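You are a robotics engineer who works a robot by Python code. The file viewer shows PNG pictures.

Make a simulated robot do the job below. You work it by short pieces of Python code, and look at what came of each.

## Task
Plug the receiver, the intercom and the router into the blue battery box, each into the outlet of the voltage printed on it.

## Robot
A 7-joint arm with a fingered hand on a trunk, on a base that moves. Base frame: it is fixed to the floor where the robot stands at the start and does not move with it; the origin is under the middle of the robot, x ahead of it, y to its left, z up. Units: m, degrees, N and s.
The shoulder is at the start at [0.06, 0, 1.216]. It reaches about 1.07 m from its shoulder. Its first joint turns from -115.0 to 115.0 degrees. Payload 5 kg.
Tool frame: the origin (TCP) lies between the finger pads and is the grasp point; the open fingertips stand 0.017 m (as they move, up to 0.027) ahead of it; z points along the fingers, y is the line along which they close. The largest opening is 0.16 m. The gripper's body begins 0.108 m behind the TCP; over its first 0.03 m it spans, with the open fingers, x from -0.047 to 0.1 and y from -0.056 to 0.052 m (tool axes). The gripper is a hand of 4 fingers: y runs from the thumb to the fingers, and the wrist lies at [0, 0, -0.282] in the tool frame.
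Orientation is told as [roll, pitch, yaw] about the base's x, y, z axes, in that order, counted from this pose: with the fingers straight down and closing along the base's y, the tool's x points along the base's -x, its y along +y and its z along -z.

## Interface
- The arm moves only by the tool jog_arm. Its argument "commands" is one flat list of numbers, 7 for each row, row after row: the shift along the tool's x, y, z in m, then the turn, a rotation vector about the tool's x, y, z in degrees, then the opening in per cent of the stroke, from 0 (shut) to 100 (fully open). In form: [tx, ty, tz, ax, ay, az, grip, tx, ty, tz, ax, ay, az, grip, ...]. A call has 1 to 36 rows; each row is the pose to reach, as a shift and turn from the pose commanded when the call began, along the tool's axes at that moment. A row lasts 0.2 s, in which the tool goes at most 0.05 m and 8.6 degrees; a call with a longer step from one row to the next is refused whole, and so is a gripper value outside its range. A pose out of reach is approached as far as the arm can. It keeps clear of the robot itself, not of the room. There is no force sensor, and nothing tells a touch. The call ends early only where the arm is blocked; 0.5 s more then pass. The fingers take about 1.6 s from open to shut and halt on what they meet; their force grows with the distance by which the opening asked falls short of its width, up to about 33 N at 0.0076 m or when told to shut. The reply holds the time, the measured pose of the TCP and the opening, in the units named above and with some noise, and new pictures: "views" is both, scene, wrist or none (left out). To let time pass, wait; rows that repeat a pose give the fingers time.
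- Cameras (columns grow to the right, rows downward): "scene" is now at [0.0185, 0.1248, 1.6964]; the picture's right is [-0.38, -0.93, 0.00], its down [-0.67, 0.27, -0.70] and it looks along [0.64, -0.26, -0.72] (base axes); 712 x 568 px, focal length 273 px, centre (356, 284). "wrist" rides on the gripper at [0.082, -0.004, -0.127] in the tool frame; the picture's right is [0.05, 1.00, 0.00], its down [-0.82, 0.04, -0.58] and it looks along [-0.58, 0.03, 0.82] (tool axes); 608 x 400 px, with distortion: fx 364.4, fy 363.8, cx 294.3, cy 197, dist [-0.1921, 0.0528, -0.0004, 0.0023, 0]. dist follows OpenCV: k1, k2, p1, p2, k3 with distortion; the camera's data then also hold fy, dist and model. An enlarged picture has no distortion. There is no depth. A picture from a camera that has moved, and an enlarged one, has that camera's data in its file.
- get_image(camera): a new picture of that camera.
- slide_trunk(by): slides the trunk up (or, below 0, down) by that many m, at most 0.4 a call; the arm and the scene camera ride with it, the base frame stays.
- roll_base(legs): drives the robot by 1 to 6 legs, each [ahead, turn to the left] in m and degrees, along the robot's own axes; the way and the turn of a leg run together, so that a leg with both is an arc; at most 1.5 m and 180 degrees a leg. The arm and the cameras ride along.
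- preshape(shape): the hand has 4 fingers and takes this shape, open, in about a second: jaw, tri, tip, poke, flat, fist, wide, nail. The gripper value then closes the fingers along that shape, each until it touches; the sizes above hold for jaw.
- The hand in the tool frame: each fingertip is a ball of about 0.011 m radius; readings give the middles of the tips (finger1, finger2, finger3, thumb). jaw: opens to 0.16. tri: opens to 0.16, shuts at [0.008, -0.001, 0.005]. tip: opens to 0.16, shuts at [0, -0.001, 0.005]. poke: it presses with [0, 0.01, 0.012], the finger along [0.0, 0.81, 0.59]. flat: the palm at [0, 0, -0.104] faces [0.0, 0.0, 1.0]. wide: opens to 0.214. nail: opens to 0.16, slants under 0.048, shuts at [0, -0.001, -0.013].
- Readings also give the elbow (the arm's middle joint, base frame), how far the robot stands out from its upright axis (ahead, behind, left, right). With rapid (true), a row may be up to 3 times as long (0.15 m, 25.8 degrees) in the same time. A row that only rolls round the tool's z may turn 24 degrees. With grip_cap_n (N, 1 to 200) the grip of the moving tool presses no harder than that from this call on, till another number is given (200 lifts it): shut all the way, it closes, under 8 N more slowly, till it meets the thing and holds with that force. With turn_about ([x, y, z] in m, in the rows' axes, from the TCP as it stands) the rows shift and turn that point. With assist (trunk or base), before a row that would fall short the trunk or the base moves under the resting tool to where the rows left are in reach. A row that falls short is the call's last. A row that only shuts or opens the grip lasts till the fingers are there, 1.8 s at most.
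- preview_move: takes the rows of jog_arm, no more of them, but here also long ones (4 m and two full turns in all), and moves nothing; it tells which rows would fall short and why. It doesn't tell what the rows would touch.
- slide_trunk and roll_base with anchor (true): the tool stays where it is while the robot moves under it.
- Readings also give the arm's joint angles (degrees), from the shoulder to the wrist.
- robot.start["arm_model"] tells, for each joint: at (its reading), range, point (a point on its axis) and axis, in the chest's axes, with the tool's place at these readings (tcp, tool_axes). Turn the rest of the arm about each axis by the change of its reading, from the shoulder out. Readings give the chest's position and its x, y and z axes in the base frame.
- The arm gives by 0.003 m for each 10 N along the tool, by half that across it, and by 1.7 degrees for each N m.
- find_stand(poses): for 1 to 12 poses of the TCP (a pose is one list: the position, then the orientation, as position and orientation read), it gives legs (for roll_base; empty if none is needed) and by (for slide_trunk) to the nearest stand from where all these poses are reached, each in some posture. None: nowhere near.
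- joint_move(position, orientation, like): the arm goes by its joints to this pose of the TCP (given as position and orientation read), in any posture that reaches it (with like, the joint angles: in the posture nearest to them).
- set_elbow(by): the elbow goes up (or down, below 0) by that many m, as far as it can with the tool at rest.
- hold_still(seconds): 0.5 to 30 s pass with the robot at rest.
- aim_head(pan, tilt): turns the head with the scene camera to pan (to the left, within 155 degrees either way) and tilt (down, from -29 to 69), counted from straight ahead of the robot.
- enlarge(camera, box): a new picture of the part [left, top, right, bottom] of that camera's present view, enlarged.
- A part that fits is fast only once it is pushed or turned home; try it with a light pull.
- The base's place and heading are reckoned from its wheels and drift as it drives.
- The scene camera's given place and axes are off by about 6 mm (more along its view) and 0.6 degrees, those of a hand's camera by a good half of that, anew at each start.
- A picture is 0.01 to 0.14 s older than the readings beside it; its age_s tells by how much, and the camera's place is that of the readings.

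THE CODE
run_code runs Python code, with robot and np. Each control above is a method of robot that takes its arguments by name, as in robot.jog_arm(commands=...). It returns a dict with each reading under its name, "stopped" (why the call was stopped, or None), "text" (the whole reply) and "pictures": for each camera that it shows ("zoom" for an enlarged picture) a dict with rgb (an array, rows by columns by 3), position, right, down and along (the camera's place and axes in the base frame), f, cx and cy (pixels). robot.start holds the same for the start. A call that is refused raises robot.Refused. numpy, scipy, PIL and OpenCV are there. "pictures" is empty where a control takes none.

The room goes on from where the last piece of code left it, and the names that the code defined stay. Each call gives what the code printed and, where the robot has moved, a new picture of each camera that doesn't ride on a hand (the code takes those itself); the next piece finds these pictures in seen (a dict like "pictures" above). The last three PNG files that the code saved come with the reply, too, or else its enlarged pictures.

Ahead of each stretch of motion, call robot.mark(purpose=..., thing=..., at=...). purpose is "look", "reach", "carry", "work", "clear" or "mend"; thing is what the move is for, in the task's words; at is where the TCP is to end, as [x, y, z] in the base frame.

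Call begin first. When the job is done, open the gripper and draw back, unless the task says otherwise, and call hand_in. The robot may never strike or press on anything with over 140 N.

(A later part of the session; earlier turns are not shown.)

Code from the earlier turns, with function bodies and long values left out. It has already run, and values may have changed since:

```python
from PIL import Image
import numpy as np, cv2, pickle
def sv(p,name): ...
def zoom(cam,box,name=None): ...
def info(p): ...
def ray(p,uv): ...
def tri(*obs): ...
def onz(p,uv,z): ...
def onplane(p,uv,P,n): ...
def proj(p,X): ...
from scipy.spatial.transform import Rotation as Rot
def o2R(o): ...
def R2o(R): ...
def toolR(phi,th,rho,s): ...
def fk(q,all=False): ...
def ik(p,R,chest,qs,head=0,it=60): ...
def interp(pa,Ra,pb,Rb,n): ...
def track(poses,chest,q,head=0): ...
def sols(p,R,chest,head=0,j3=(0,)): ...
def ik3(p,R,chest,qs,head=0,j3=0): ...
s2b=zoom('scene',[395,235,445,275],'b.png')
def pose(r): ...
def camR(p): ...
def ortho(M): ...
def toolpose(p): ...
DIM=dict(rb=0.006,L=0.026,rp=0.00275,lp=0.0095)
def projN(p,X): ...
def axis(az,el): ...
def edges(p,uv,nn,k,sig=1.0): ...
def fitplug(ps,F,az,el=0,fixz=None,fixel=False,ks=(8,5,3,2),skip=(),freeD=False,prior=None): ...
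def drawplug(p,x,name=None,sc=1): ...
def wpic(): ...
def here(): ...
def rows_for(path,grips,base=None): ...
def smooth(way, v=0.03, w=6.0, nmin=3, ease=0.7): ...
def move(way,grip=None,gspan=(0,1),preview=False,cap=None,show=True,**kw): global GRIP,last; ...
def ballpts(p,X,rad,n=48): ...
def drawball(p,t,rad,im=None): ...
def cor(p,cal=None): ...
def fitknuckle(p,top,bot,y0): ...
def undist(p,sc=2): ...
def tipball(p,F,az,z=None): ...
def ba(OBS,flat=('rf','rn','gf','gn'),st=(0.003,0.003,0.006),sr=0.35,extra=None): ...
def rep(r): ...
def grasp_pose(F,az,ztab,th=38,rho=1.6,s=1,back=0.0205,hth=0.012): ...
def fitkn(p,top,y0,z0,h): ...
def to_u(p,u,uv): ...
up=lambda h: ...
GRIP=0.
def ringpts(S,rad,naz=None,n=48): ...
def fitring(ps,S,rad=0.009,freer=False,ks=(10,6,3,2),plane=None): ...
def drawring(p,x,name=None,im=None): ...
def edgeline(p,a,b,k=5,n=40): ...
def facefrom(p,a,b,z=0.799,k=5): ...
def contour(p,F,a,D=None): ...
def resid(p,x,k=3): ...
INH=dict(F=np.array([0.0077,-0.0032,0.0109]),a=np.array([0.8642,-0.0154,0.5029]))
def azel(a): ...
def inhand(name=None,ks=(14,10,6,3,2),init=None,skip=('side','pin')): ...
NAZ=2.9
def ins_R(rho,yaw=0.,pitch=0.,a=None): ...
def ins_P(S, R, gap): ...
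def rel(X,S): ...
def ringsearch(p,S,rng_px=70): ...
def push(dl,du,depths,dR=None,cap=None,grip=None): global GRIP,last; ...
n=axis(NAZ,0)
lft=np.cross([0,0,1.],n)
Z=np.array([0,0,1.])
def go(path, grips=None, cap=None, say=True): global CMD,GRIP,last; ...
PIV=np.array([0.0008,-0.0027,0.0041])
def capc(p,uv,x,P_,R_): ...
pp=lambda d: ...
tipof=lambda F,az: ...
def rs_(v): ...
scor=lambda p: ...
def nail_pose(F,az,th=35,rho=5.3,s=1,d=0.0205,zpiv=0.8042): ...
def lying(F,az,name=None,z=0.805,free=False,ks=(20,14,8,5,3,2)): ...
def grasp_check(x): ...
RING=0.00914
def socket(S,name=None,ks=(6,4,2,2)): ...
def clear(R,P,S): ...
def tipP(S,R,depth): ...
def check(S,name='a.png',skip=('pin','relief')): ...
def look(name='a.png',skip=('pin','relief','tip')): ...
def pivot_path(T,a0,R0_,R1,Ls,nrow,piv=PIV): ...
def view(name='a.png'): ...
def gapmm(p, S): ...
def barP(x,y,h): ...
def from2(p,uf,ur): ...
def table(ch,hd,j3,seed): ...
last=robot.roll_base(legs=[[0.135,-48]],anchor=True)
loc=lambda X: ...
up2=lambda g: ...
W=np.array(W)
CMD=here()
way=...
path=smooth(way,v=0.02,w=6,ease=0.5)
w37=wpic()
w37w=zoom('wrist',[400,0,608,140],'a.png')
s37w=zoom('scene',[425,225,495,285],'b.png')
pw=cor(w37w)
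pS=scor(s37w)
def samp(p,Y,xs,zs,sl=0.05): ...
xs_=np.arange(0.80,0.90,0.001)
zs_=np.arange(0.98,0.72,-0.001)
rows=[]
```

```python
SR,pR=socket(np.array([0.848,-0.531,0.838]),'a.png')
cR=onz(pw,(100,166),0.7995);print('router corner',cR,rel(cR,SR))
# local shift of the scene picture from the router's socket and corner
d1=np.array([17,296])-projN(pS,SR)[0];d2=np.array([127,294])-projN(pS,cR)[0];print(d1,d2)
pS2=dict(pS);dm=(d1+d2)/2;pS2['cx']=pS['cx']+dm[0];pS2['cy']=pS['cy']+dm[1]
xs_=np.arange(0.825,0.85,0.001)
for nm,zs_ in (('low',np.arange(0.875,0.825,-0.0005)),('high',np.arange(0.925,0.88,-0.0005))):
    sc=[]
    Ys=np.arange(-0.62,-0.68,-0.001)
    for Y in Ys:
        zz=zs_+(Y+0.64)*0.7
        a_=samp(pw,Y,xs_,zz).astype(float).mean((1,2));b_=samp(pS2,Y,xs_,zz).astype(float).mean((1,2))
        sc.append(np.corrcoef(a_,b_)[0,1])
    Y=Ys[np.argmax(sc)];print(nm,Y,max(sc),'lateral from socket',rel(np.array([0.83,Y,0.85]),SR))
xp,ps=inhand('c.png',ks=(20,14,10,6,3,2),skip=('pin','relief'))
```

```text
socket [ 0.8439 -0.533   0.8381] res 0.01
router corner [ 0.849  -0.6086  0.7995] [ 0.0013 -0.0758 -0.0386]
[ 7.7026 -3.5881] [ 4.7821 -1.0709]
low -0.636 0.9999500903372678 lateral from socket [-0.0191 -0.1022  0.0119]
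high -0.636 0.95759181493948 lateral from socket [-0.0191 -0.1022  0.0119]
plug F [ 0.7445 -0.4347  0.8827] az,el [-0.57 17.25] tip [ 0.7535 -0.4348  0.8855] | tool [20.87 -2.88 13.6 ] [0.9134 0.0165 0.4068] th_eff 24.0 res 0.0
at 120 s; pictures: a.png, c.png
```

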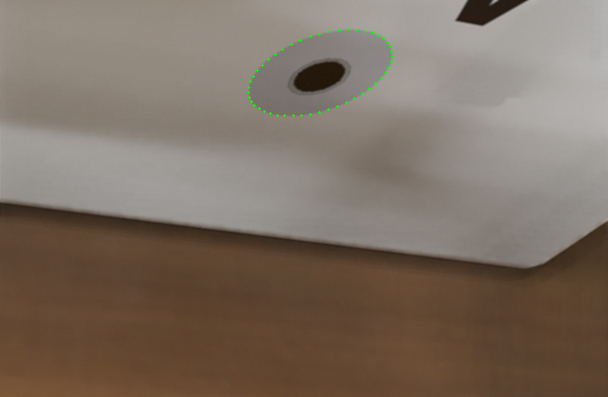

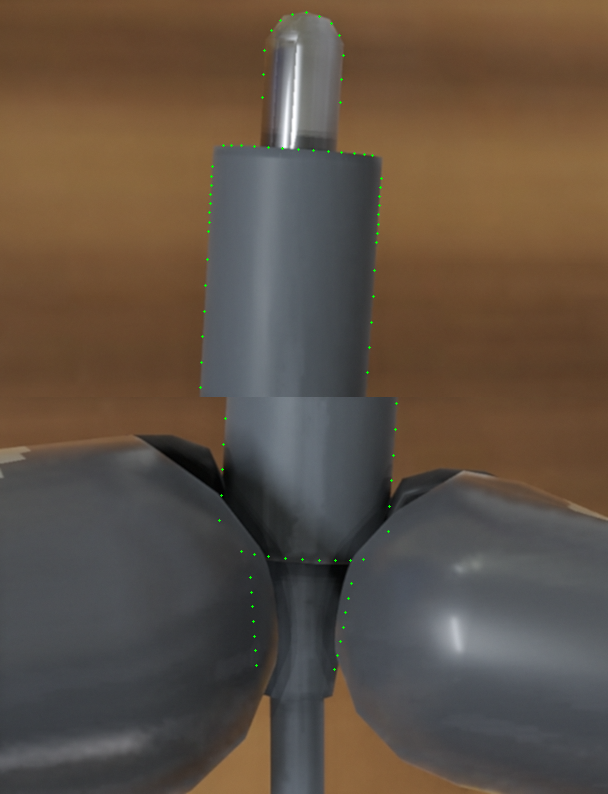

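```python
So=onz(scor(s2b),(324,308),0.838)
print('router top',[rel(onplane(scor(s2b),uv,So,n),So).round(4) for uv in ((175,180),(540,62))])
top=rel(onplane(scor(s2b),(540,62),So,n),So)[2]
print('antenna',rel(onz(scor(s2b),(435,14),0.838+top),So))
def cyl(c,h,r,k=16):
    a=np.linspace(0,2*np.pi,k,endpoint=False);return np.vstack([np.c_[np.full(k,c[0]+s*h),c[1]+r*np.cos(a),c[2]+r*np.sin(a)] for s in (1,-1)])
i_=np.arange(120)+0.5;ph=np.arccos(1-2*i_/120);th_=np.pi*(1+5**.5)*i_;SPH=np.c_[np.cos(th_)*np.sin(ph),np.sin(th_)*np.sin(ph),np.cos(ph)]
def handpts(parked=False):
    o=[(0.0965,0.004),(0.083,-0.0246),(0.069,-0.060)] if not parked else [(0.1245,-0.015),(0.103,-0.037),(0.078,-0.066)]
    H={}
    H['outF']=np.vstack([np.array([0.03,*o[0]])+0.011*SPH,cyl((0.03,*o[1]),0.0105,0.0105),cyl((0.03,*o[2]),0.011,0.011)])
    H['outR']=H['outF']*[-1,1,1]
    H['fing']=np.vstack([cyl((0,0.033,-0.02),0.0105,0.0105),cyl((0,0.054,-0.052),0.0115,0.011)])
    H['thumb']=np.vstack([cyl((0,-0.040,-0.021),0.0125,0.0126),cyl((0,-0.062,-0.053),0.0135,0.015)])
    H['palm']=np.vstack([np.array([0,0,-0.138])+SPH*[0.052,0.06,0.04],np.array([[-0.07,0,-0.18]])])
    H['cam']=np.array([[x,y,z] for x,z in ((0.1,-0.113),(0.11,-0.14),(0.075,-0.105)) for y in (-0.02,0.012)])
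    return H
HS=handpts()
def clearances(P,R,S,top=1.,H=HS):
    o={}
    allp={k:(P+v@R.T-S)@np.c_[n,lft,Z] for k,v in H.items()}
    A=np.vstack(list(allp.values()))
    o['table']=A[:,2].min()+S[2]-0.799;o['right']=-A[:,1].min()
    B=A[A[:,2]<top+0.002];o['face']=-B[:,0].max();o['over']=A[:,0].max()
    return {k:round(float(v)*1e3,1) for k,v in o.items()}
def insR(th,rho,skew):
    # hand tilted th about the closing axis, skewed (spare fingers back), then rolled about the socket's axis
    return Rot.from_rotvec(-n*np.radians(rho)).as_matrix()@toolR(NAZ-skew,th,0,1)
for th in (35,42,50):
    for rho in (40,46):
        for sk in (4,7):
            R=insR(th,rho,sk);print(th,rho,sk,clearances(SR-0.0222*n-R@PIV,R,SR,top))
```

```text
router top [array([-0.    ,  0.0719,  0.08  ]), array([-0.    , -0.0706,  0.0806])]
antenna [ 0.0372 -0.0549  0.0806]
35 40 4 {'table': 12.9, 'right': 96.6, 'face': -5.6, 'over': 5.6}
35 40 7 {'table': 12.4, 'right': 95.2, 'face': -0.3, 'over': 0.3}
35 46 4 {'table': 7.8, 'right': 91.1, 'face': -5.2, 'over': 5.6}
35 46 7 {'table': 6.6, 'right': 89.9, 'face': -0.0, 'over': 0.3}
42 40 4 {'table': 11.0, 'right': 98.6, 'face': -3.2, 'over': 3.2}
42 40 7 {'table': 10.4, 'right': 97.3, 'face': 2.0, 'over': -2.0}
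42 46 4 {'table': 4.2, 'right': 93.3, 'face': -2.1, 'over': 3.2}
42 46 7 {'table': 2.8, 'right': 92.2, 'face': 3.1, 'over': -2.0}
50 40 4 {'table': 6.8, 'right': 100.7, 'face': -0.5, 'over': 0.5}
50 40 7 {'table': 5.5, 'right': 99.5, 'face': 4.8, 'over': -4.8}
50 46 4 {'table': -0.5, 'right': 95.5, 'face': 1.1, 'over': 0.5}
50 46 7 {'table': -2.0, 'right': 94.4, 'face': 7.8, 'over': -4.8}
at 120 s; pictures: none, as the robot has not moved
```

```python
CMD=here();SS=SR
def ballP(S,R,depth):
    # centre of the pin's round tip on the axis; depth is that of the tip's foremost point
    return np.array(S)+(depth-DIM['rp'])*n-R@(INH['F']+(DIM['lp']-DIM['rp'])*INH['a'])
Re=insR(34,41,6)
print('entry',clearances(ballP(SR,Re,0.003),Re,SR,top),'misalign',np.degrees(np.arccos((Re@INH['a'])@n)))
Pv=ballP(SR,Re,-0.015)+0.003*lft+0.002*Z
way=[CMD,(np.array((0.76,-0.495,0.865)),insR(37,37,6)),(Pv,Re)]
path=smooth(way,v=0.014,w=4,ease=0.6)
print([clearances(P,R,SR,top)['right'] for P,R in path],[clearances(P,R,SR,top)['table'] for P,R in path])
print(len(path),robot.preview_move(commands=rows_for(path,[0]*len(path),CMD))['text'])
go(path)
print(last['elbow'],last['joint angles'])
sv(wpic(),'a.png')
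S2,xp,t=check(SR,'b.png')
zoom('scene',[385,228,485,308],'c.png');
```

```text
entry {'table': 6.8, 'right': 95.3, 'face': 3.6, 'over': -3.6} misalign 12.15543928535209
[8.0, 16.2, 26.0, 36.4, 46.8, 56.4, 66.5, 75.5, 82.9, 88.6, 92.3] [63.0, 60.1, 56.0, 50.5, 44.1, 37.3, 31.5, 24.9, 18.4, 12.7, 8.8]
11 every row is in reach
fingertips at the last pose, as now bent (base frame): [[0.814, -0.603, 0.914], [0.788, -0.539, 0.85], [0.766, -0.623, 0.885], [0.788, -0.517, 0.834]]
stopped None at [ 0.7962 -0.5355  0.8385] err mm(depth,left,up) [ 1.5 -2.4 -0.1] rot [0.08 0.09 0.04] w 0.001 [[0.0299, 0.1026, 0.0], [0.0002, 0.0105, -0.0109], [-0.0298, 0.1017, 0.001], [0.0004, -0.0164, -0.0129]] t 123.0
[0.3421, -0.4362, 1.264] [17.9, 78.6, 46.9, 94.0, 40.4, -55.5, -10.6]
socket [ 0.8509 -0.5318  0.8312] res 0.0
plug F [ 0.8225 -0.5373  0.8363] az,el [ 3.66 15.25] tip [ 0.8316 -0.5367  0.8387] | tool [19.6  -1.81 17.7 ] [0.9255 0.0623 0.3736] th_eff 22.0 res 0.0
tip rel mm (depth,left,up) [-19.47  -3.92   6.8 ] yaw 0.76 pitch 15.25
at 123 s; pictures: scene, a.png, b.png, c.png
```

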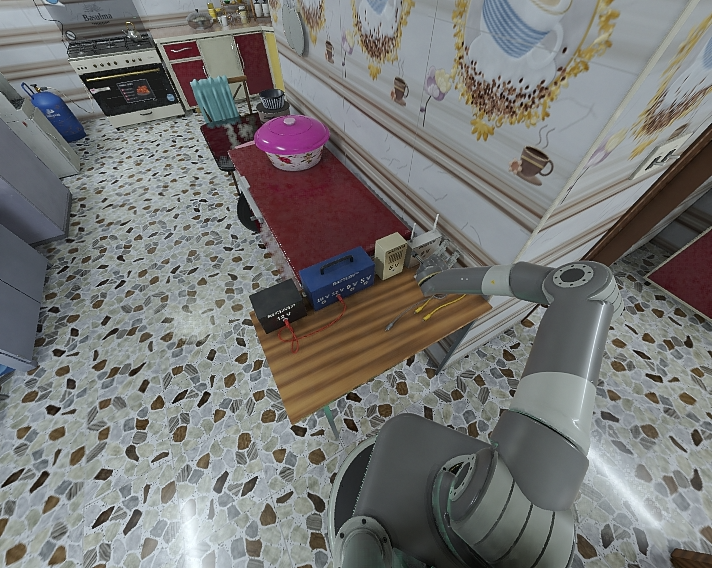

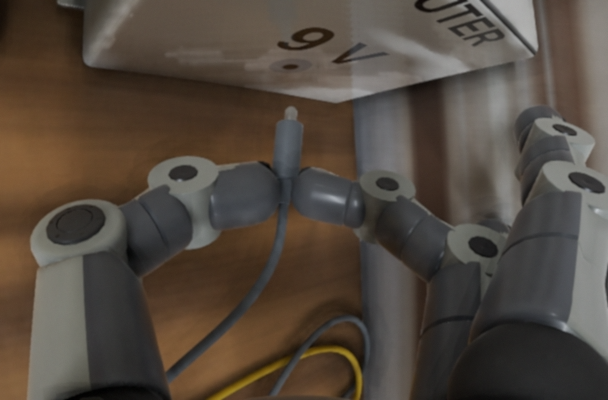

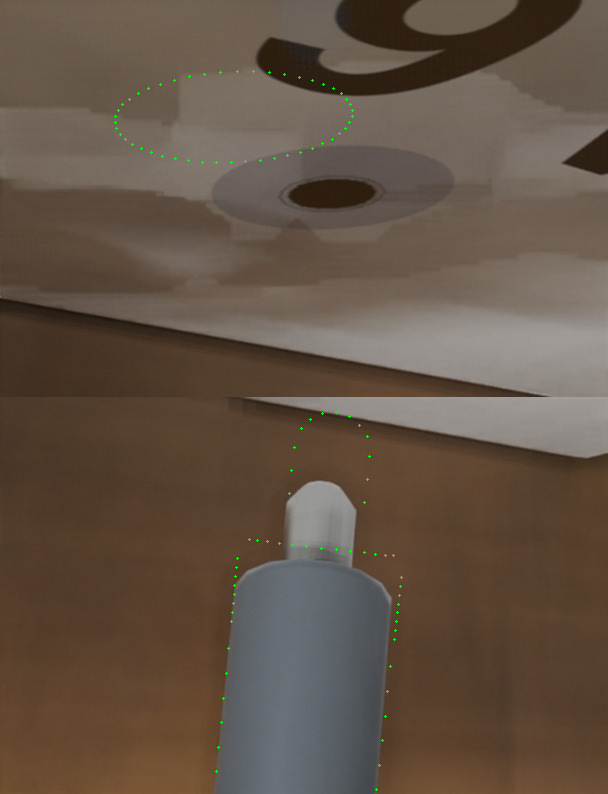

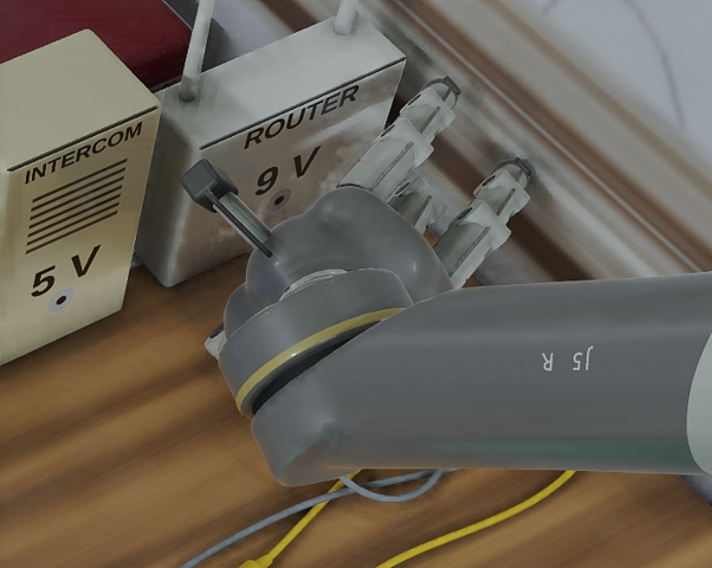

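```python
def ringsearch(p,S,rng_px=70):
    L=cv2.GaussianBlur(cv2.cvtColor(p['rgb'],cv2.COLOR_RGB2LAB).astype(float),(0,0),1.2);H,W=L.shape[:2]
    g=lambda u:L[np.clip(u[:,1],0,H-1).astype(int),np.clip(u[:,0],0,W-1).astype(int)]
    pr=lambda r:projN(p,ringpts(S,r)[0]);ui,uo,hi,ho=pr(0.0080),pr(0.0105),pr(0.002),pr(0.0052);best=(-1e9,0,0)
    for dx in range(-rng_px,rng_px+1,2):
        for dy in range(-rng_px,rng_px+1,2):
            d=np.array([dx,dy]);sc=np.linalg.norm(np.median(g(ui+d)-g(uo+d),0))+0.5*max(0,np.percentile((g(ho+d)-g(hi+d))[:,0],25))
            if sc>best[0]:best=(sc,dx,dy)
    o,dr=ray(p,projN(p,S)[0]+best[1:]);return o+dr*np.linalg.norm(S-o)
def plugsearch(ths=np.arange(15,75,3.),ys=(-0.12,-0.06,0,0.06,0.12),ds=np.arange(0.017,0.027,0.001)):
    w=wpic();P_,R_=toolpose(w);c=proj(w,P_+R_@PIV);p=cor(zoom('wrist',[c[0]-75,c[1]-90,c[0]+75,c[1]+20]))
    L=cv2.GaussianBlur(cv2.cvtColor(p['rgb'],cv2.COLOR_RGB2LAB).astype(float),(0,0),1.0);H,W=L.shape[:2]
    g=lambda u:L[np.clip(u[:,1],0,H-1).astype(int),np.clip(u[:,0],0,W-1).astype(int)]
    out=[]
    for th in ths:
        for y in ys:
            a=np.array([np.cos(np.radians(th)),y,np.sin(np.radians(th))]);a/=np.linalg.norm(a)
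            for d in ds:
                for oy in (-0.001,0,0.001):
                    F=PIV+d*a+[0,oy,0];X,N,Lb=contour(p,P_+R_@F,R_@a)
                    e=g(projN(p,X-0.0005*N))-g(projN(p,X+0.0005*N))
                    sc=sum(wt*np.linalg.norm(e[Lb==k],axis=1).clip(0,40).mean() for k,wt in (('sidef',1),('side',0.7),('front',1),('tip',0.7)))
                    out.append((sc,th,y,d,F,a))
    out.sort(key=lambda o:-o[0]);print([(round(o[0]),o[1],o[2],round(o[3],3)) for o in out[:5]])
    INH.update(F=out[0][4],a=out[0][5])
plugsearch()
S2,xp,t=check(SR,'b.png',skip=('pin','relief','rear'))
P_,R_=here();print([(rel(P_+R_@np.array(t),S2)*1e3).round(0) for t in last['fingertips']])
```

```text
[(90, np.float64(54.0), 0.06, np.float64(0.022)), (84, np.float64(48.0), 0.06, np.float64(0.021)), (82, np.float64(51.0), 0.06, np.float64(0.021)), (78, np.float64(48.0), 0, np.float64(0.021)), (78, np.float64(54.0), 0, np.float64(0.022))]
socket [ 0.8441 -0.5352  0.8386] res 0.13
plug F [ 0.8203 -0.5416  0.8304] az,el [-14.43  -7.28] tip [ 0.8294 -0.5439  0.8292] | tool [13.6  -2.22 22.26] [0.6316 0.042  0.7741] th_eff 50.8 res 0.0
tip rel mm (depth,left,up) [-15.    -7.12  -9.06] yaw -17.33 pitch -7.28
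[array([-34., -66.,  81.]), array([-55.,   1.,  13.]), array([-82., -84.,  51.]), array([-53.,  22.,  -3.])]
at 123 s; pictures: b.png
```

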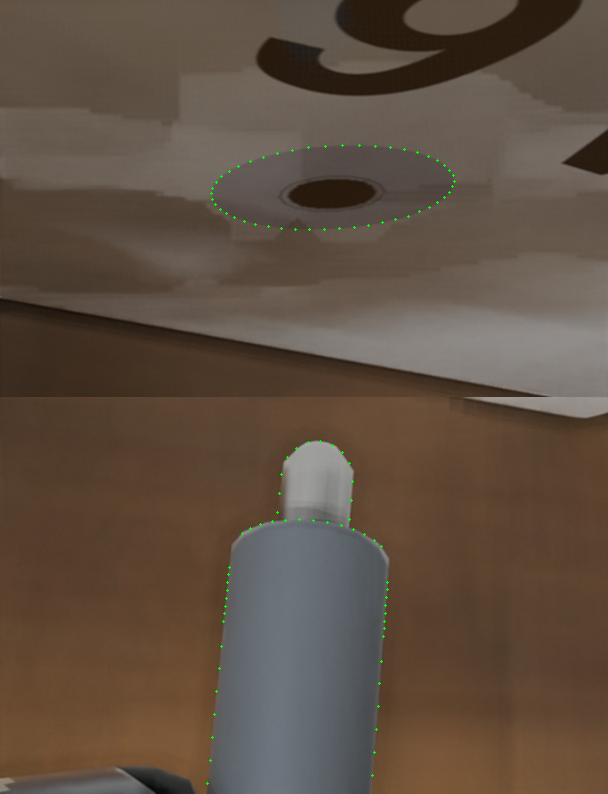

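```python
SR=S2;SS=SR;CMD=here()
Re=insR(42,43,6)
print('entry',clearances(ballP(SR,Re,0.003),Re,SR,top),'misalign',np.degrees(np.arccos((Re@INH['a'])@n)))
go(smooth([CMD,(ballP(SR,Re,-0.005),Re)],v=0.006,w=2.5),cap=18)
def check(S,name='a.png',skip=('pin','relief','rear'),search=True):
    S2,p2=socket(S)
    if search:
        th=np.degrees(np.arctan2(INH['a'][2],INH['a'][0]));d=(INH['F']-PIV)@INH['a']
        plugsearch(ths=th+np.arange(-12,13,3.),ys=INH['a'][1]+np.array([-0.06,0,0.06]),ds=d+np.array([-0.002,-0.001,0,0.001]))
    xp,ps=inhand(skip=skip,ks=(10,6,3,2))
    a=axis(xp[3],xp[4]);t=rel(xp[:3]+(DIM['lp']-DIM['rp'])*a+DIM['rp']*n,S2);print('tip rel mm (depth,left,up)',(t*1e3).round(2),'yaw',round(xp[3]-NAZ,2),'pitch',round(xp[4],2))
    Image.fromarray(np.vstack([np.hstack([drawring(p2,np.r_[S2,RING]),wpic()['rgb'][:397]]),np.hstack([drawplug(p,xp) for p in ps])])).save(name)
    return S2,xp,t
S2,xp,t=check(SR)
```

```text
entry {'table': 9.4, 'right': 88.5, 'face': 7.0, 'over': -5.9} misalign 12.154215839378372
stopped None at [ 0.8048 -0.5309  0.8436] err mm(depth,left,up) [ 0.4 -0.5 -0.3] rot [-0.31  0.05 -0.06] w 0.0005 [[0.0307, 0.0952, 0.0036], [0.0004, 0.0112, -0.0107], [-0.0299, 0.0946, 0.0038], [0.0004, -0.0164, -0.0129]] t 124.0
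socket [ 0.8442 -0.535   0.8371] res 0.1
[(96, np.float64(50.78853492074811), np.float64(0.042022573635720054), np.float64(0.021)), (88, np.float64(50.78853492074811), np.float64(-0.017977426364279944), np.float64(0.021)), (83, np.float64(44.78853492074811), np.float64(0.042022573635720054), np.float64(0.02)), (83, np.float64(56.78853492074811), np.float64(0.042022573635720054), np.float64(0.022)), (82, np.float64(47.78853492074811), np.float64(0.042022573635720054), np.float64(0.021))]
plug F [ 0.8299 -0.535   0.8386] az,el [-9.33 -0.87] tip [ 0.8392 -0.5365  0.8384] | tool [13.52 -2.2  22.01] [0.6299 0.0409 0.7756] th_eff 50.9 res 0.0
tip rel mm (depth,left,up) [-4.96 -0.69  1.35] yaw -12.23 pitch -0.87
at 124 s; pictures: scene, a.png
```

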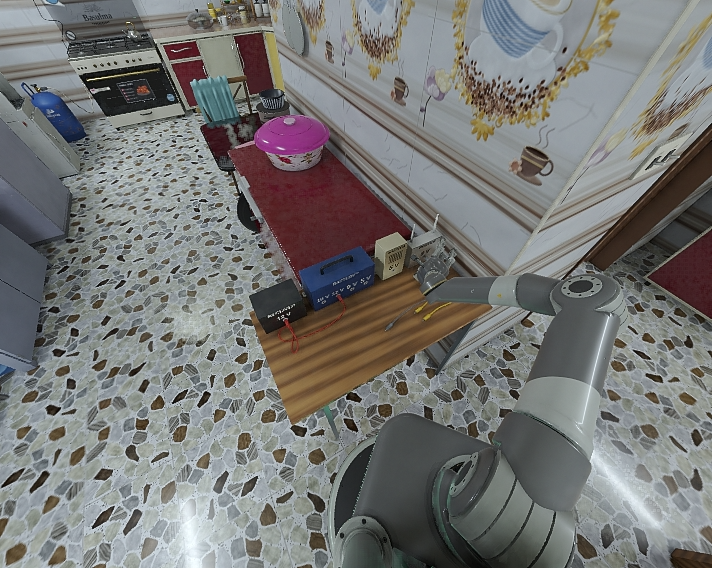

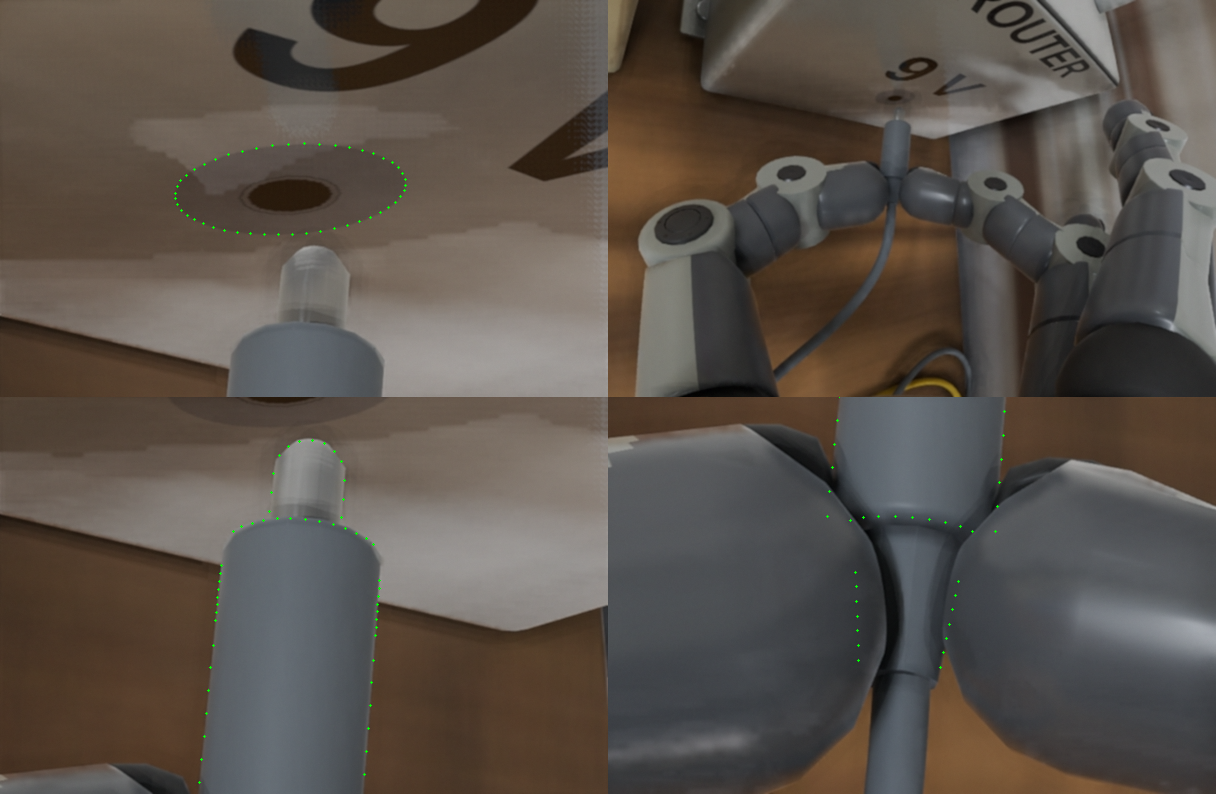

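```python
import inspect
S2,xp,t=check(SS,'a.png')
print(here()[0],CMD[0],GRIP)
```

```text
socket [ 0.8442 -0.535   0.8371] res 0.09
[(92, np.float64(50.915479651927335), np.float64(0.04087665013478795), np.float64(0.021)), (87, np.float64(47.915479651927335), np.float64(0.04087665013478795), np.float64(0.021)), (85, np.float64(53.915479651927335), np.float64(0.04087665013478795), np.float64(0.022)), (82, np.float64(50.915479651927335), np.float64(-0.019123349865212046), np.float64(0.021)), (80, np.float64(56.915479651927335), np.float64(0.04087665013478795), np.float64(0.022))]
plug F [ 0.8299 -0.535   0.8385] az,el [-9.32 -0.91] tip [ 0.8392 -0.5365  0.8384] | tool [13.5  -2.2  22.02] [0.6296 0.0402 0.7758] th_eff 50.9 res 0.0
tip rel mm (depth,left,up) [-4.95 -0.7   1.32] yaw -12.22 pitch -0.91
[ 0.8048 -0.5309  0.8436] [ 0.8044 -0.5304  0.8439] 0
at 124 s; pictures: a.png
```

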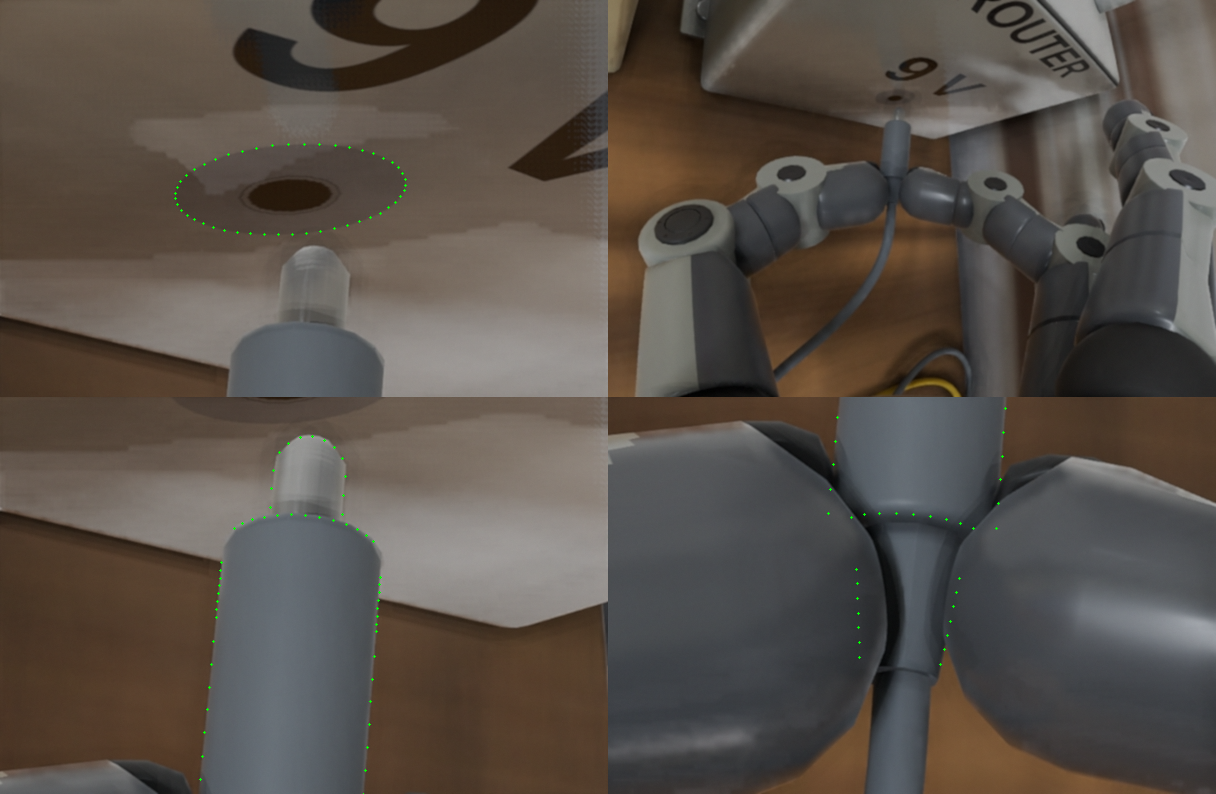

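```python
robot.mark(purpose='work',thing='grey plug into the router socket',at=[0.8215,-0.536,0.843])
CMD=here();P0,R0=CMD
p1=P0+0.0009*lft-0.0008*Z+0.003*n
p2=P0+0.0009*lft-0.0008*Z+0.0072*n
go(smooth([CMD,(p1,R0),(p2,R0)],v=0.002))
S2,xp,t=check(SS,'b.png',search=False,skip=('pin','relief','rear','tip'))
p,q=view()
```

```text
stopped None at [ 0.8094 -0.5289  0.8424] err mm(depth,left,up) [-2.5  0.9 -0.5] rot [ 0.   -0.11  0.04] w 0.0005 [[0.0301, 0.0945, 0.0054], [0.0004, 0.0112, -0.0107], [-0.0299, 0.0946, 0.0038], [0.0004, -0.0164, -0.0129]] t 125.3
socket [ 0.8432 -0.5347  0.8386] res 0.01
plug F [ 0.8347 -0.5338  0.8375] az,el [-11.53  -0.63] tip [ 0.844  -0.5357  0.8374] | tool [13.42 -1.49 22.54] [0.6093 0.0708 0.7898] th_eff 52.4 res 0.0
tip rel mm (depth,left,up) [ 0.85 -0.32 -1.18] yaw -14.43 pitch -0.63
at 125 s; pictures: scene, b.png, a.png
```

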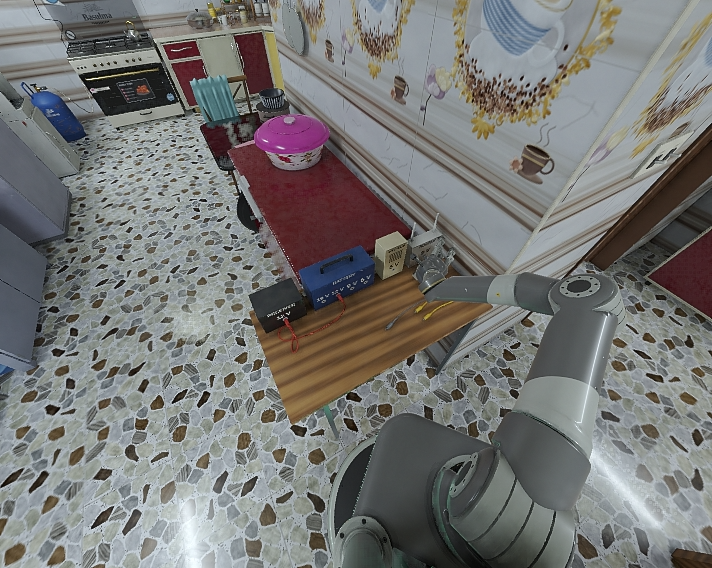

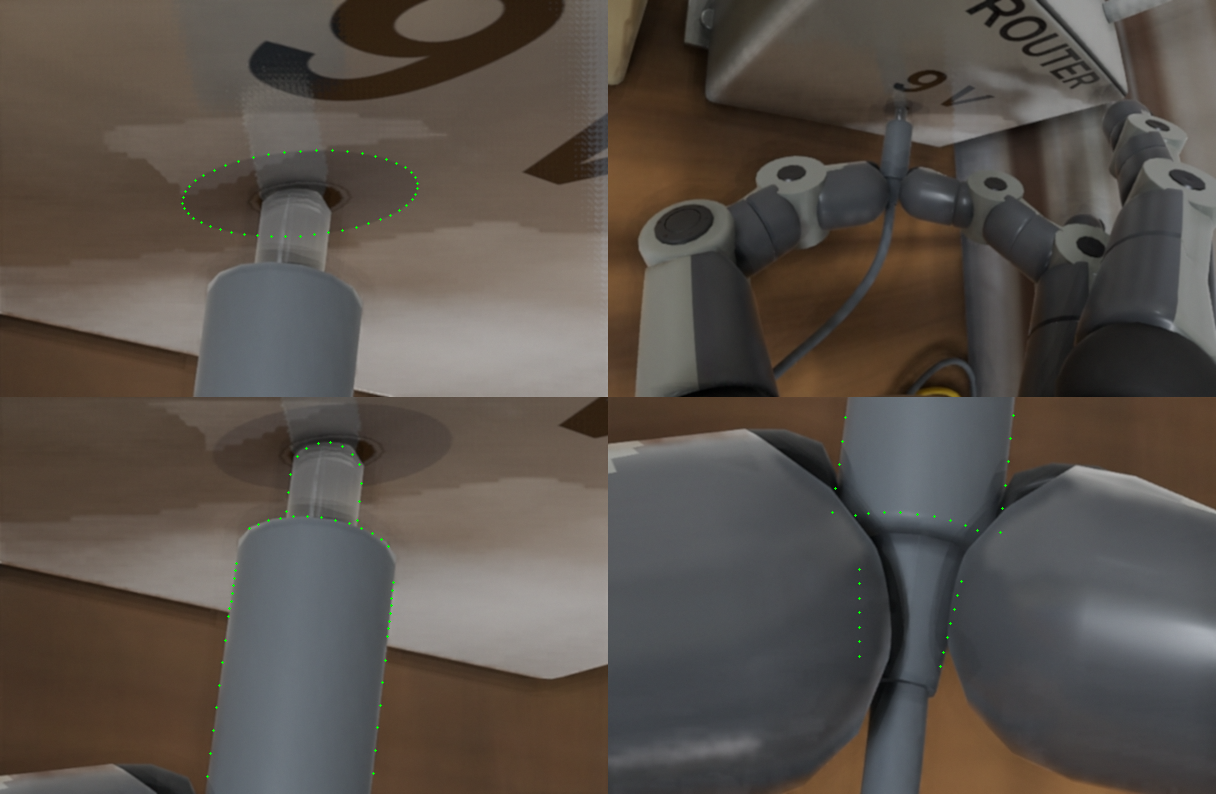

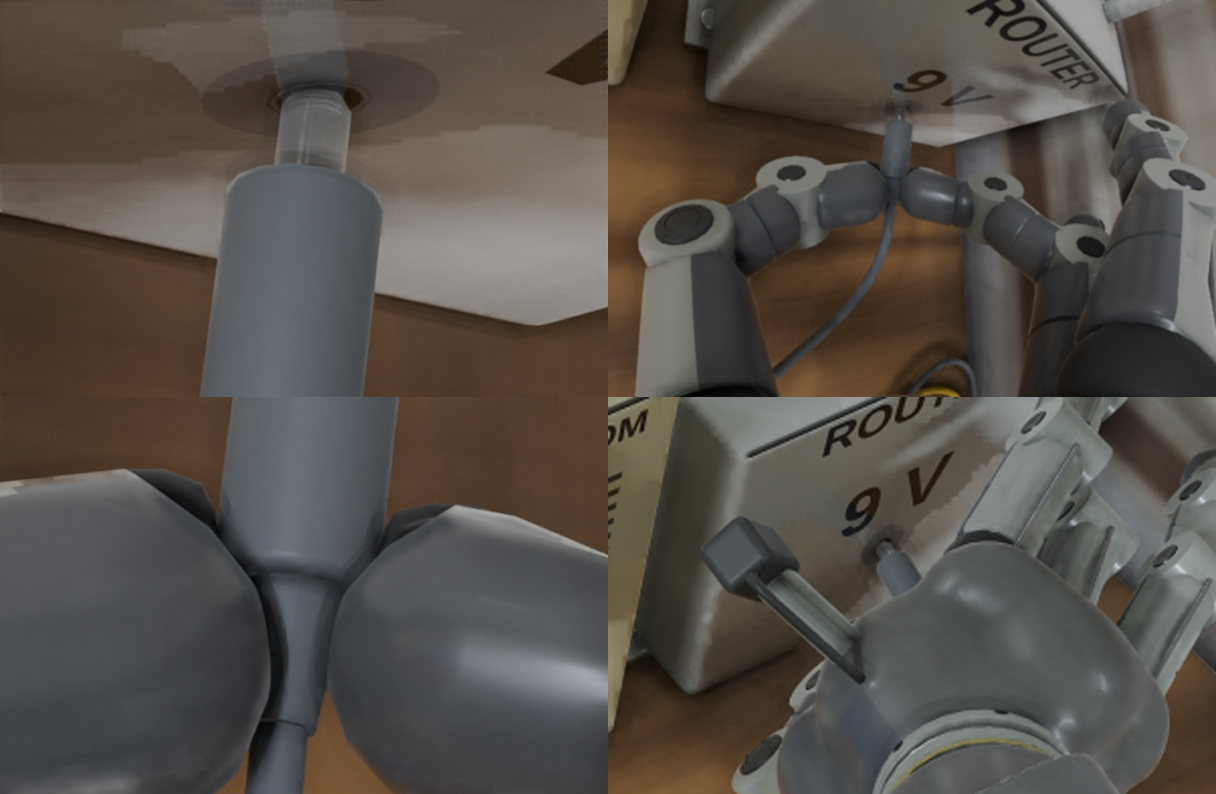

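```python
P_,R_=here();a0=axis(xp[3],xp[4]);d=(INH['F']-PIV)@INH['a'];Ls=d+0.0067
print('d',d,'piv rel',rel(P_+R_@PIV,SS)*1e3,'cmd piv rel',rel(CMD[0]+CMD[1]@PIV,SS)*1e3,'T now',rel(P_+R_@PIV+Ls*a0,SS)*1e3, 'S2',rel(S2,SS)*1e3)
R1=insR(42,43,7)
T=SS+0.0002*n+0.0003*lft+0.0000*Z
path=pivot_path(T,a0,CMD[1],R1,Ls,6)
for p_,R in path: print((rel(p_+R@PIV,SS)*1e3).round(1),clearances(p_,R,SS,top))
Pf=SS-d*n-R1@PIV;print(Pf,clearances(Pf,R1,SS,top))
print(robot.preview_move(commands=rows_for(path,[0]*len(path),CMD))['text'])
```

```text
d 0.022339829219891263 piv rel [-30.7591   8.0528   0.2981] cmd piv rel [-28.2286   7.1601   0.7417] T now [-2.6366  0.8186 -0.0237] S2 [-0.9026  0.5519 -0.0277]
[-28.1   6.8   0.3] {'table': 7.5, 'right': 88.3, 'face': 6.4, 'over': -6.4}
[-28.4   5.5   0.2] {'table': 7.4, 'right': 89.5, 'face': 6.9, 'over': -6.9}
[-28.6   3.9   0.2] {'table': 7.3, 'right': 91.0, 'face': 7.5, 'over': -7.5}
[-28.8   2.4   0.1] {'table': 7.2, 'right': 92.5, 'face': 8.1, 'over': -8.1}
[-28.8   1.1   0. ] {'table': 7.2, 'right': 93.8, 'face': 8.4, 'over': -8.4}
[-28.8   0.3   0. ] {'table': 7.1, 'right': 94.6, 'face': 8.7, 'over': -8.7}
[ 0.8182 -0.5365  0.842 ] {'table': 7.1, 'right': 94.9, 'face': 2.2, 'over': -2.2}
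every row is in reach
fingertips at the last pose, as now bent (base frame): [[0.827, -0.597, 0.919], [0.801, -0.54, 0.854], [0.783, -0.622, 0.887], [0.802, -0.519, 0.836]]
at 125 s; pictures: scene
```

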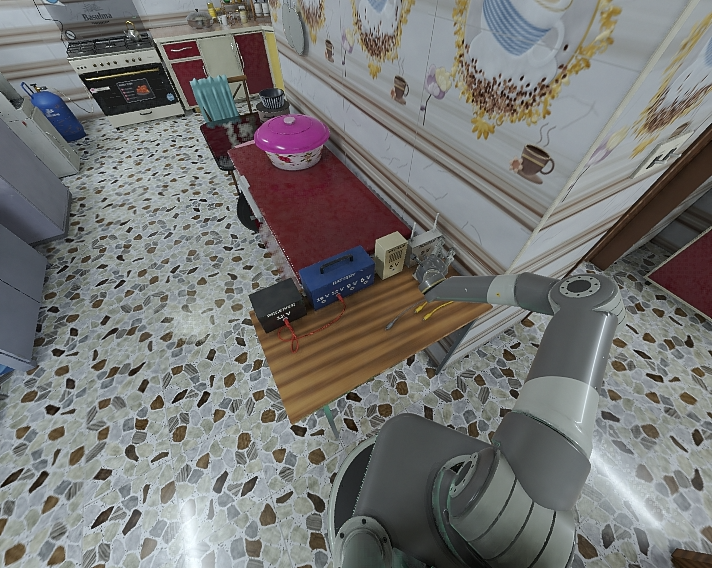

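```python
go(path,cap=10)
S2,xp,t=check(SS,'b.png',search=False,skip=('pin','relief','rear','tip'))
p,q=view()
```

```text
stopped None at [ 0.8105 -0.5356  0.8423] err mm(depth,left,up) [-1.1  0.9  0.2] rot [-0.15 -0.04  0.12] w 0.0008 [[0.0303, 0.101, 0.0021], [0.0004, 0.0112, -0.0107], [-0.03, 0.1, 0.0022], [0.0004, -0.0164, -0.0129]] t 126.9
socket [ 0.844  -0.5343  0.8385] res 0.03
plug F [ 0.8302 -0.5296  0.8535] az,el [-3.65 24.49] tip [ 0.8387 -0.5301  0.8574] | tool [22.83  1.56  4.96] [0.8532 0.2474 0.4591] th_eff 28.3 res 0.0
tip rel mm (depth,left,up) [-4.78  4.72 17.78] yaw -6.55 pitch 24.49
at 127 s; pictures: scene, b.png, a.png
```

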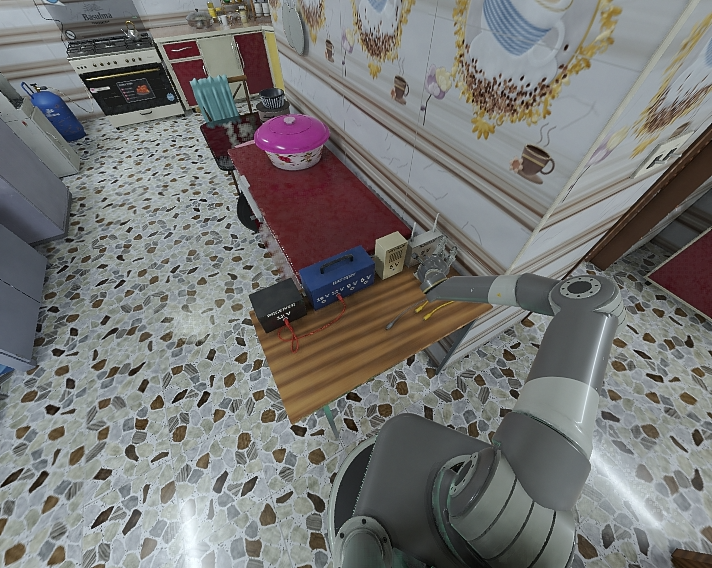

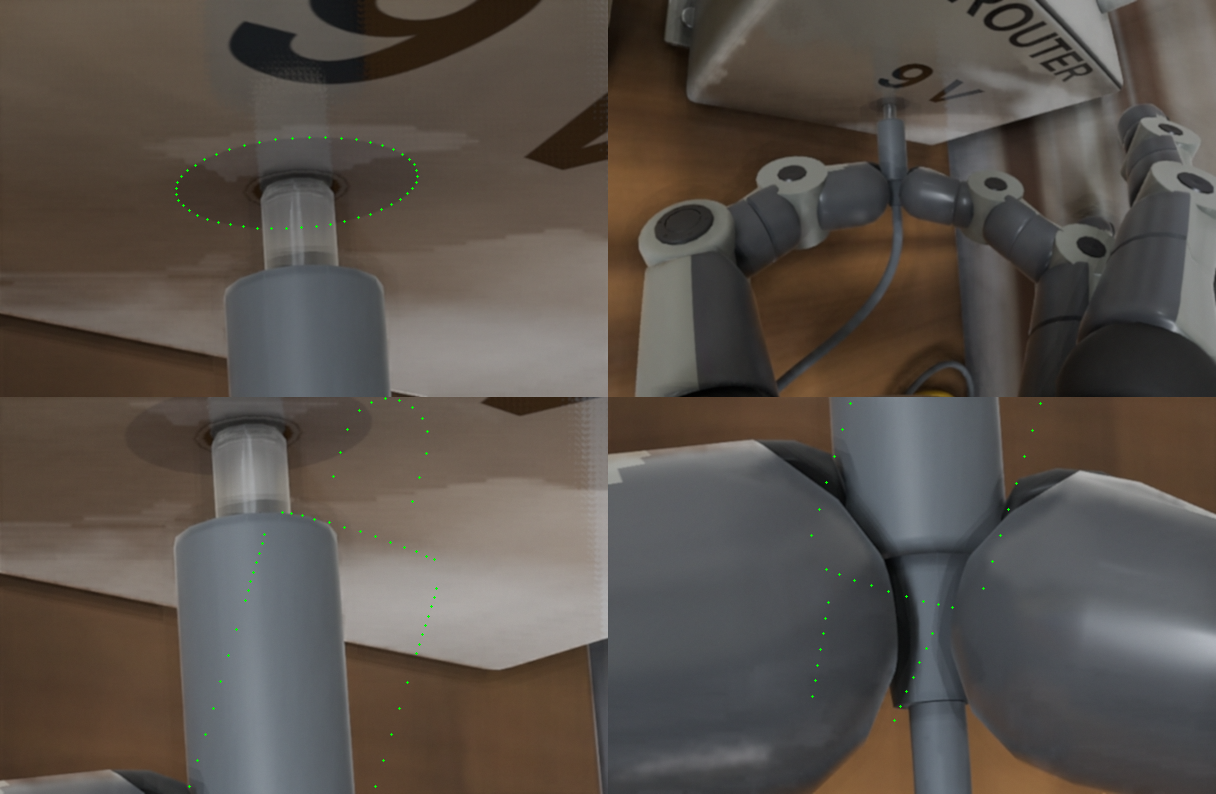

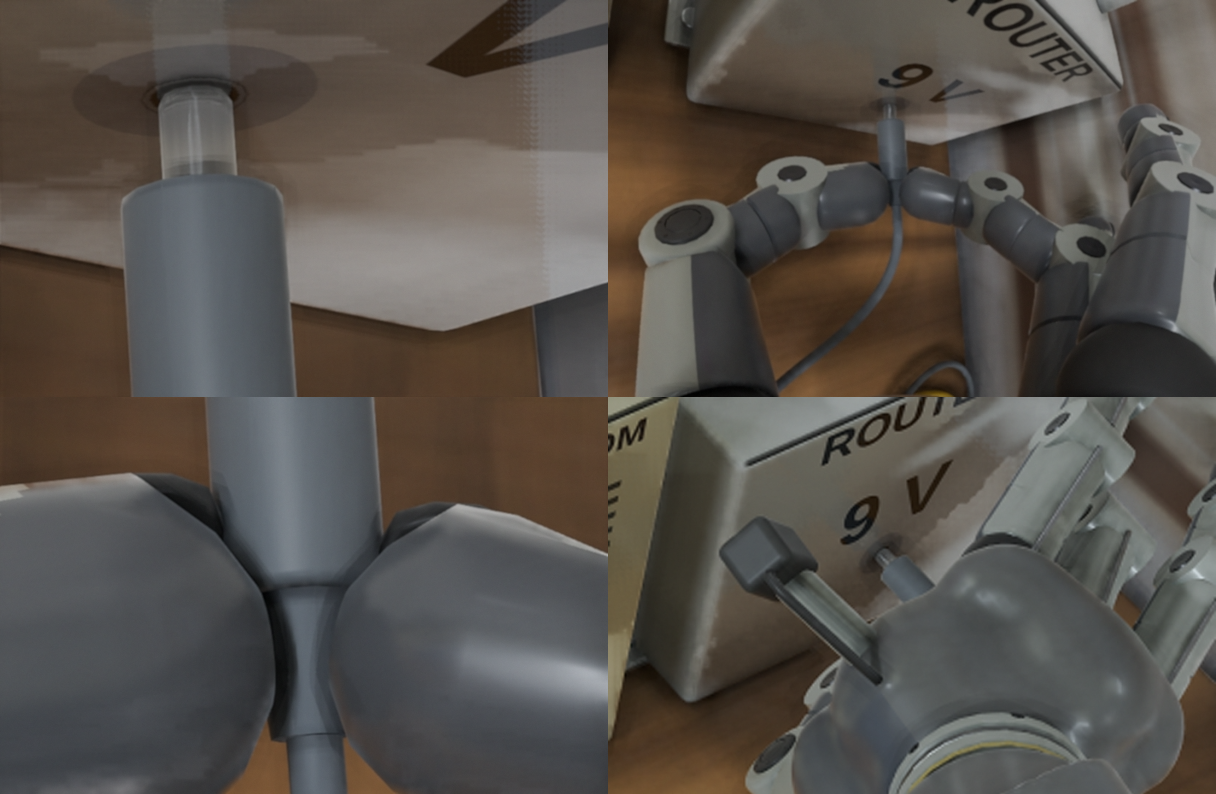

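```python
def refit(S2,g=0.008,yaw=0,pitch=0,name='b.png',skip=('pin','relief','tip')):
    a=axis(NAZ+yaw,pitch);P_,R_=here();F=S2+(DIM['lp']-DIM['rp']-g)*n-(DIM['lp']-DIM['rp'])*a
    INH.update(F=R_.T@(F-P_),a=R_.T@a)
    xp,ps=inhand(name=name,skip=skip,ks=(10,6,3,2));a=axis(xp[3],xp[4])
    t=rel(xp[:3]+(DIM['lp']-DIM['rp'])*a+DIM['rp']*n,S2);print('tip rel mm',(t*1e3).round(2),'yaw',round(xp[3]-NAZ,2),'pitch',round(xp[4],2),'d',round((INH['F']-PIV)@INH['a']*1e3,1),'piv rel',(rel(P_+R_@PIV,S2)*1e3).round(1))
    return xp
xp=refit(S2,0.008,-2,0)
xp=refit(S2,0.008,-2,0,skip=('pin','relief','tip','rear'),name='c.png')
```

```text
plug F [ 0.8355 -0.5347  0.8382] az,el [ 0.31 -1.98] tip [ 0.8449 -0.5346  0.8379] | tool [16.08 -5.53 18.76] [ 0.6985 -0.1113  0.7069] th_eff 45.3 res 0.0
tip rel mm [ 0.92 -0.21 -0.48] yaw -2.59 pitch -1.98 d 21.3 piv rel [-29.9   0.3   0.4]
plug F [ 0.8354 -0.5343  0.8386] az,el [ 1.51 -0.82] tip [ 0.8449 -0.5341  0.8384] | tool [16.36 -5.55 18.39] [ 0.7188 -0.1129  0.686 ] th_eff 43.7 res 0.0
tip rel mm [ 0.89  0.26 -0.01] yaw -1.39 pitch -0.82 d 21.3 piv rel [-29.9   0.3   0.4]
at 127 s; pictures: b.png, c.png
```

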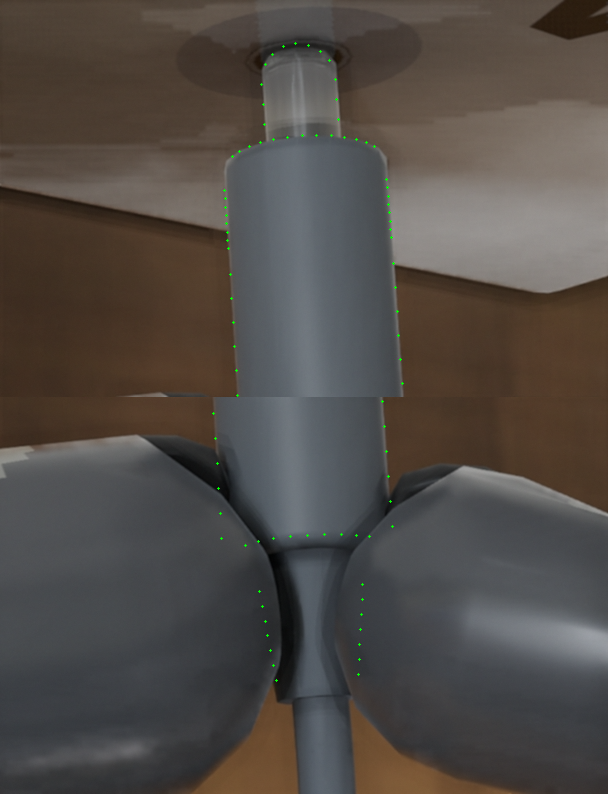

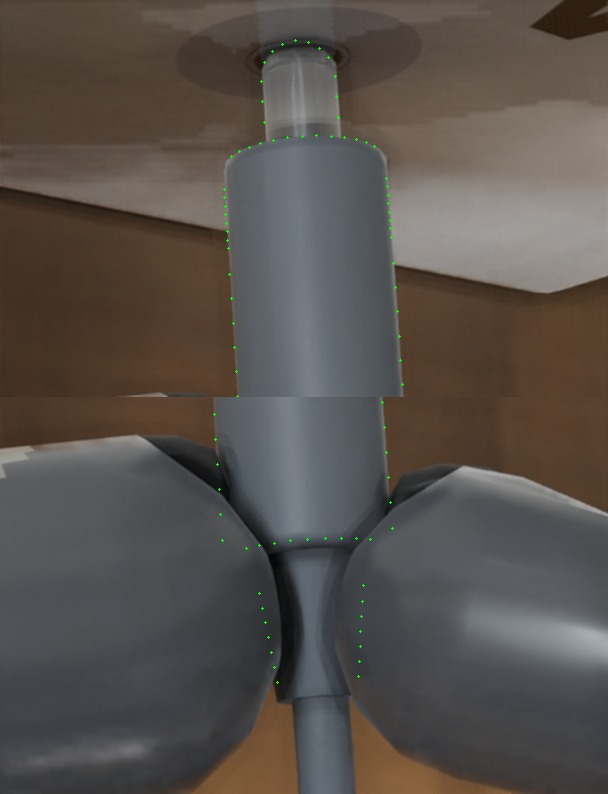

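```python
P0,R0=CMD
path=[(P0,R0)]+smooth([CMD,(P0+0.013*n-0.0005*lft,R0)],v=0.002)
go(path,cap=24)
p,q=view()
print('gap',gapmm(p,S2))
```

```text
stopped None at [ 0.8197 -0.5373  0.841 ] err mm(depth,left,up) [-5.  -0.7 -1. ] rot [-0.09  0.07  0.21] w 0.0005 [[0.0299, 0.0951, 0.0048], [0.0, 0.0112, -0.0091], [-0.0301, 0.0939, 0.0034], [0.0001, -0.0154, -0.0137]] t 128.9
gap 0.3
at 129 s; pictures: scene, a.png
```

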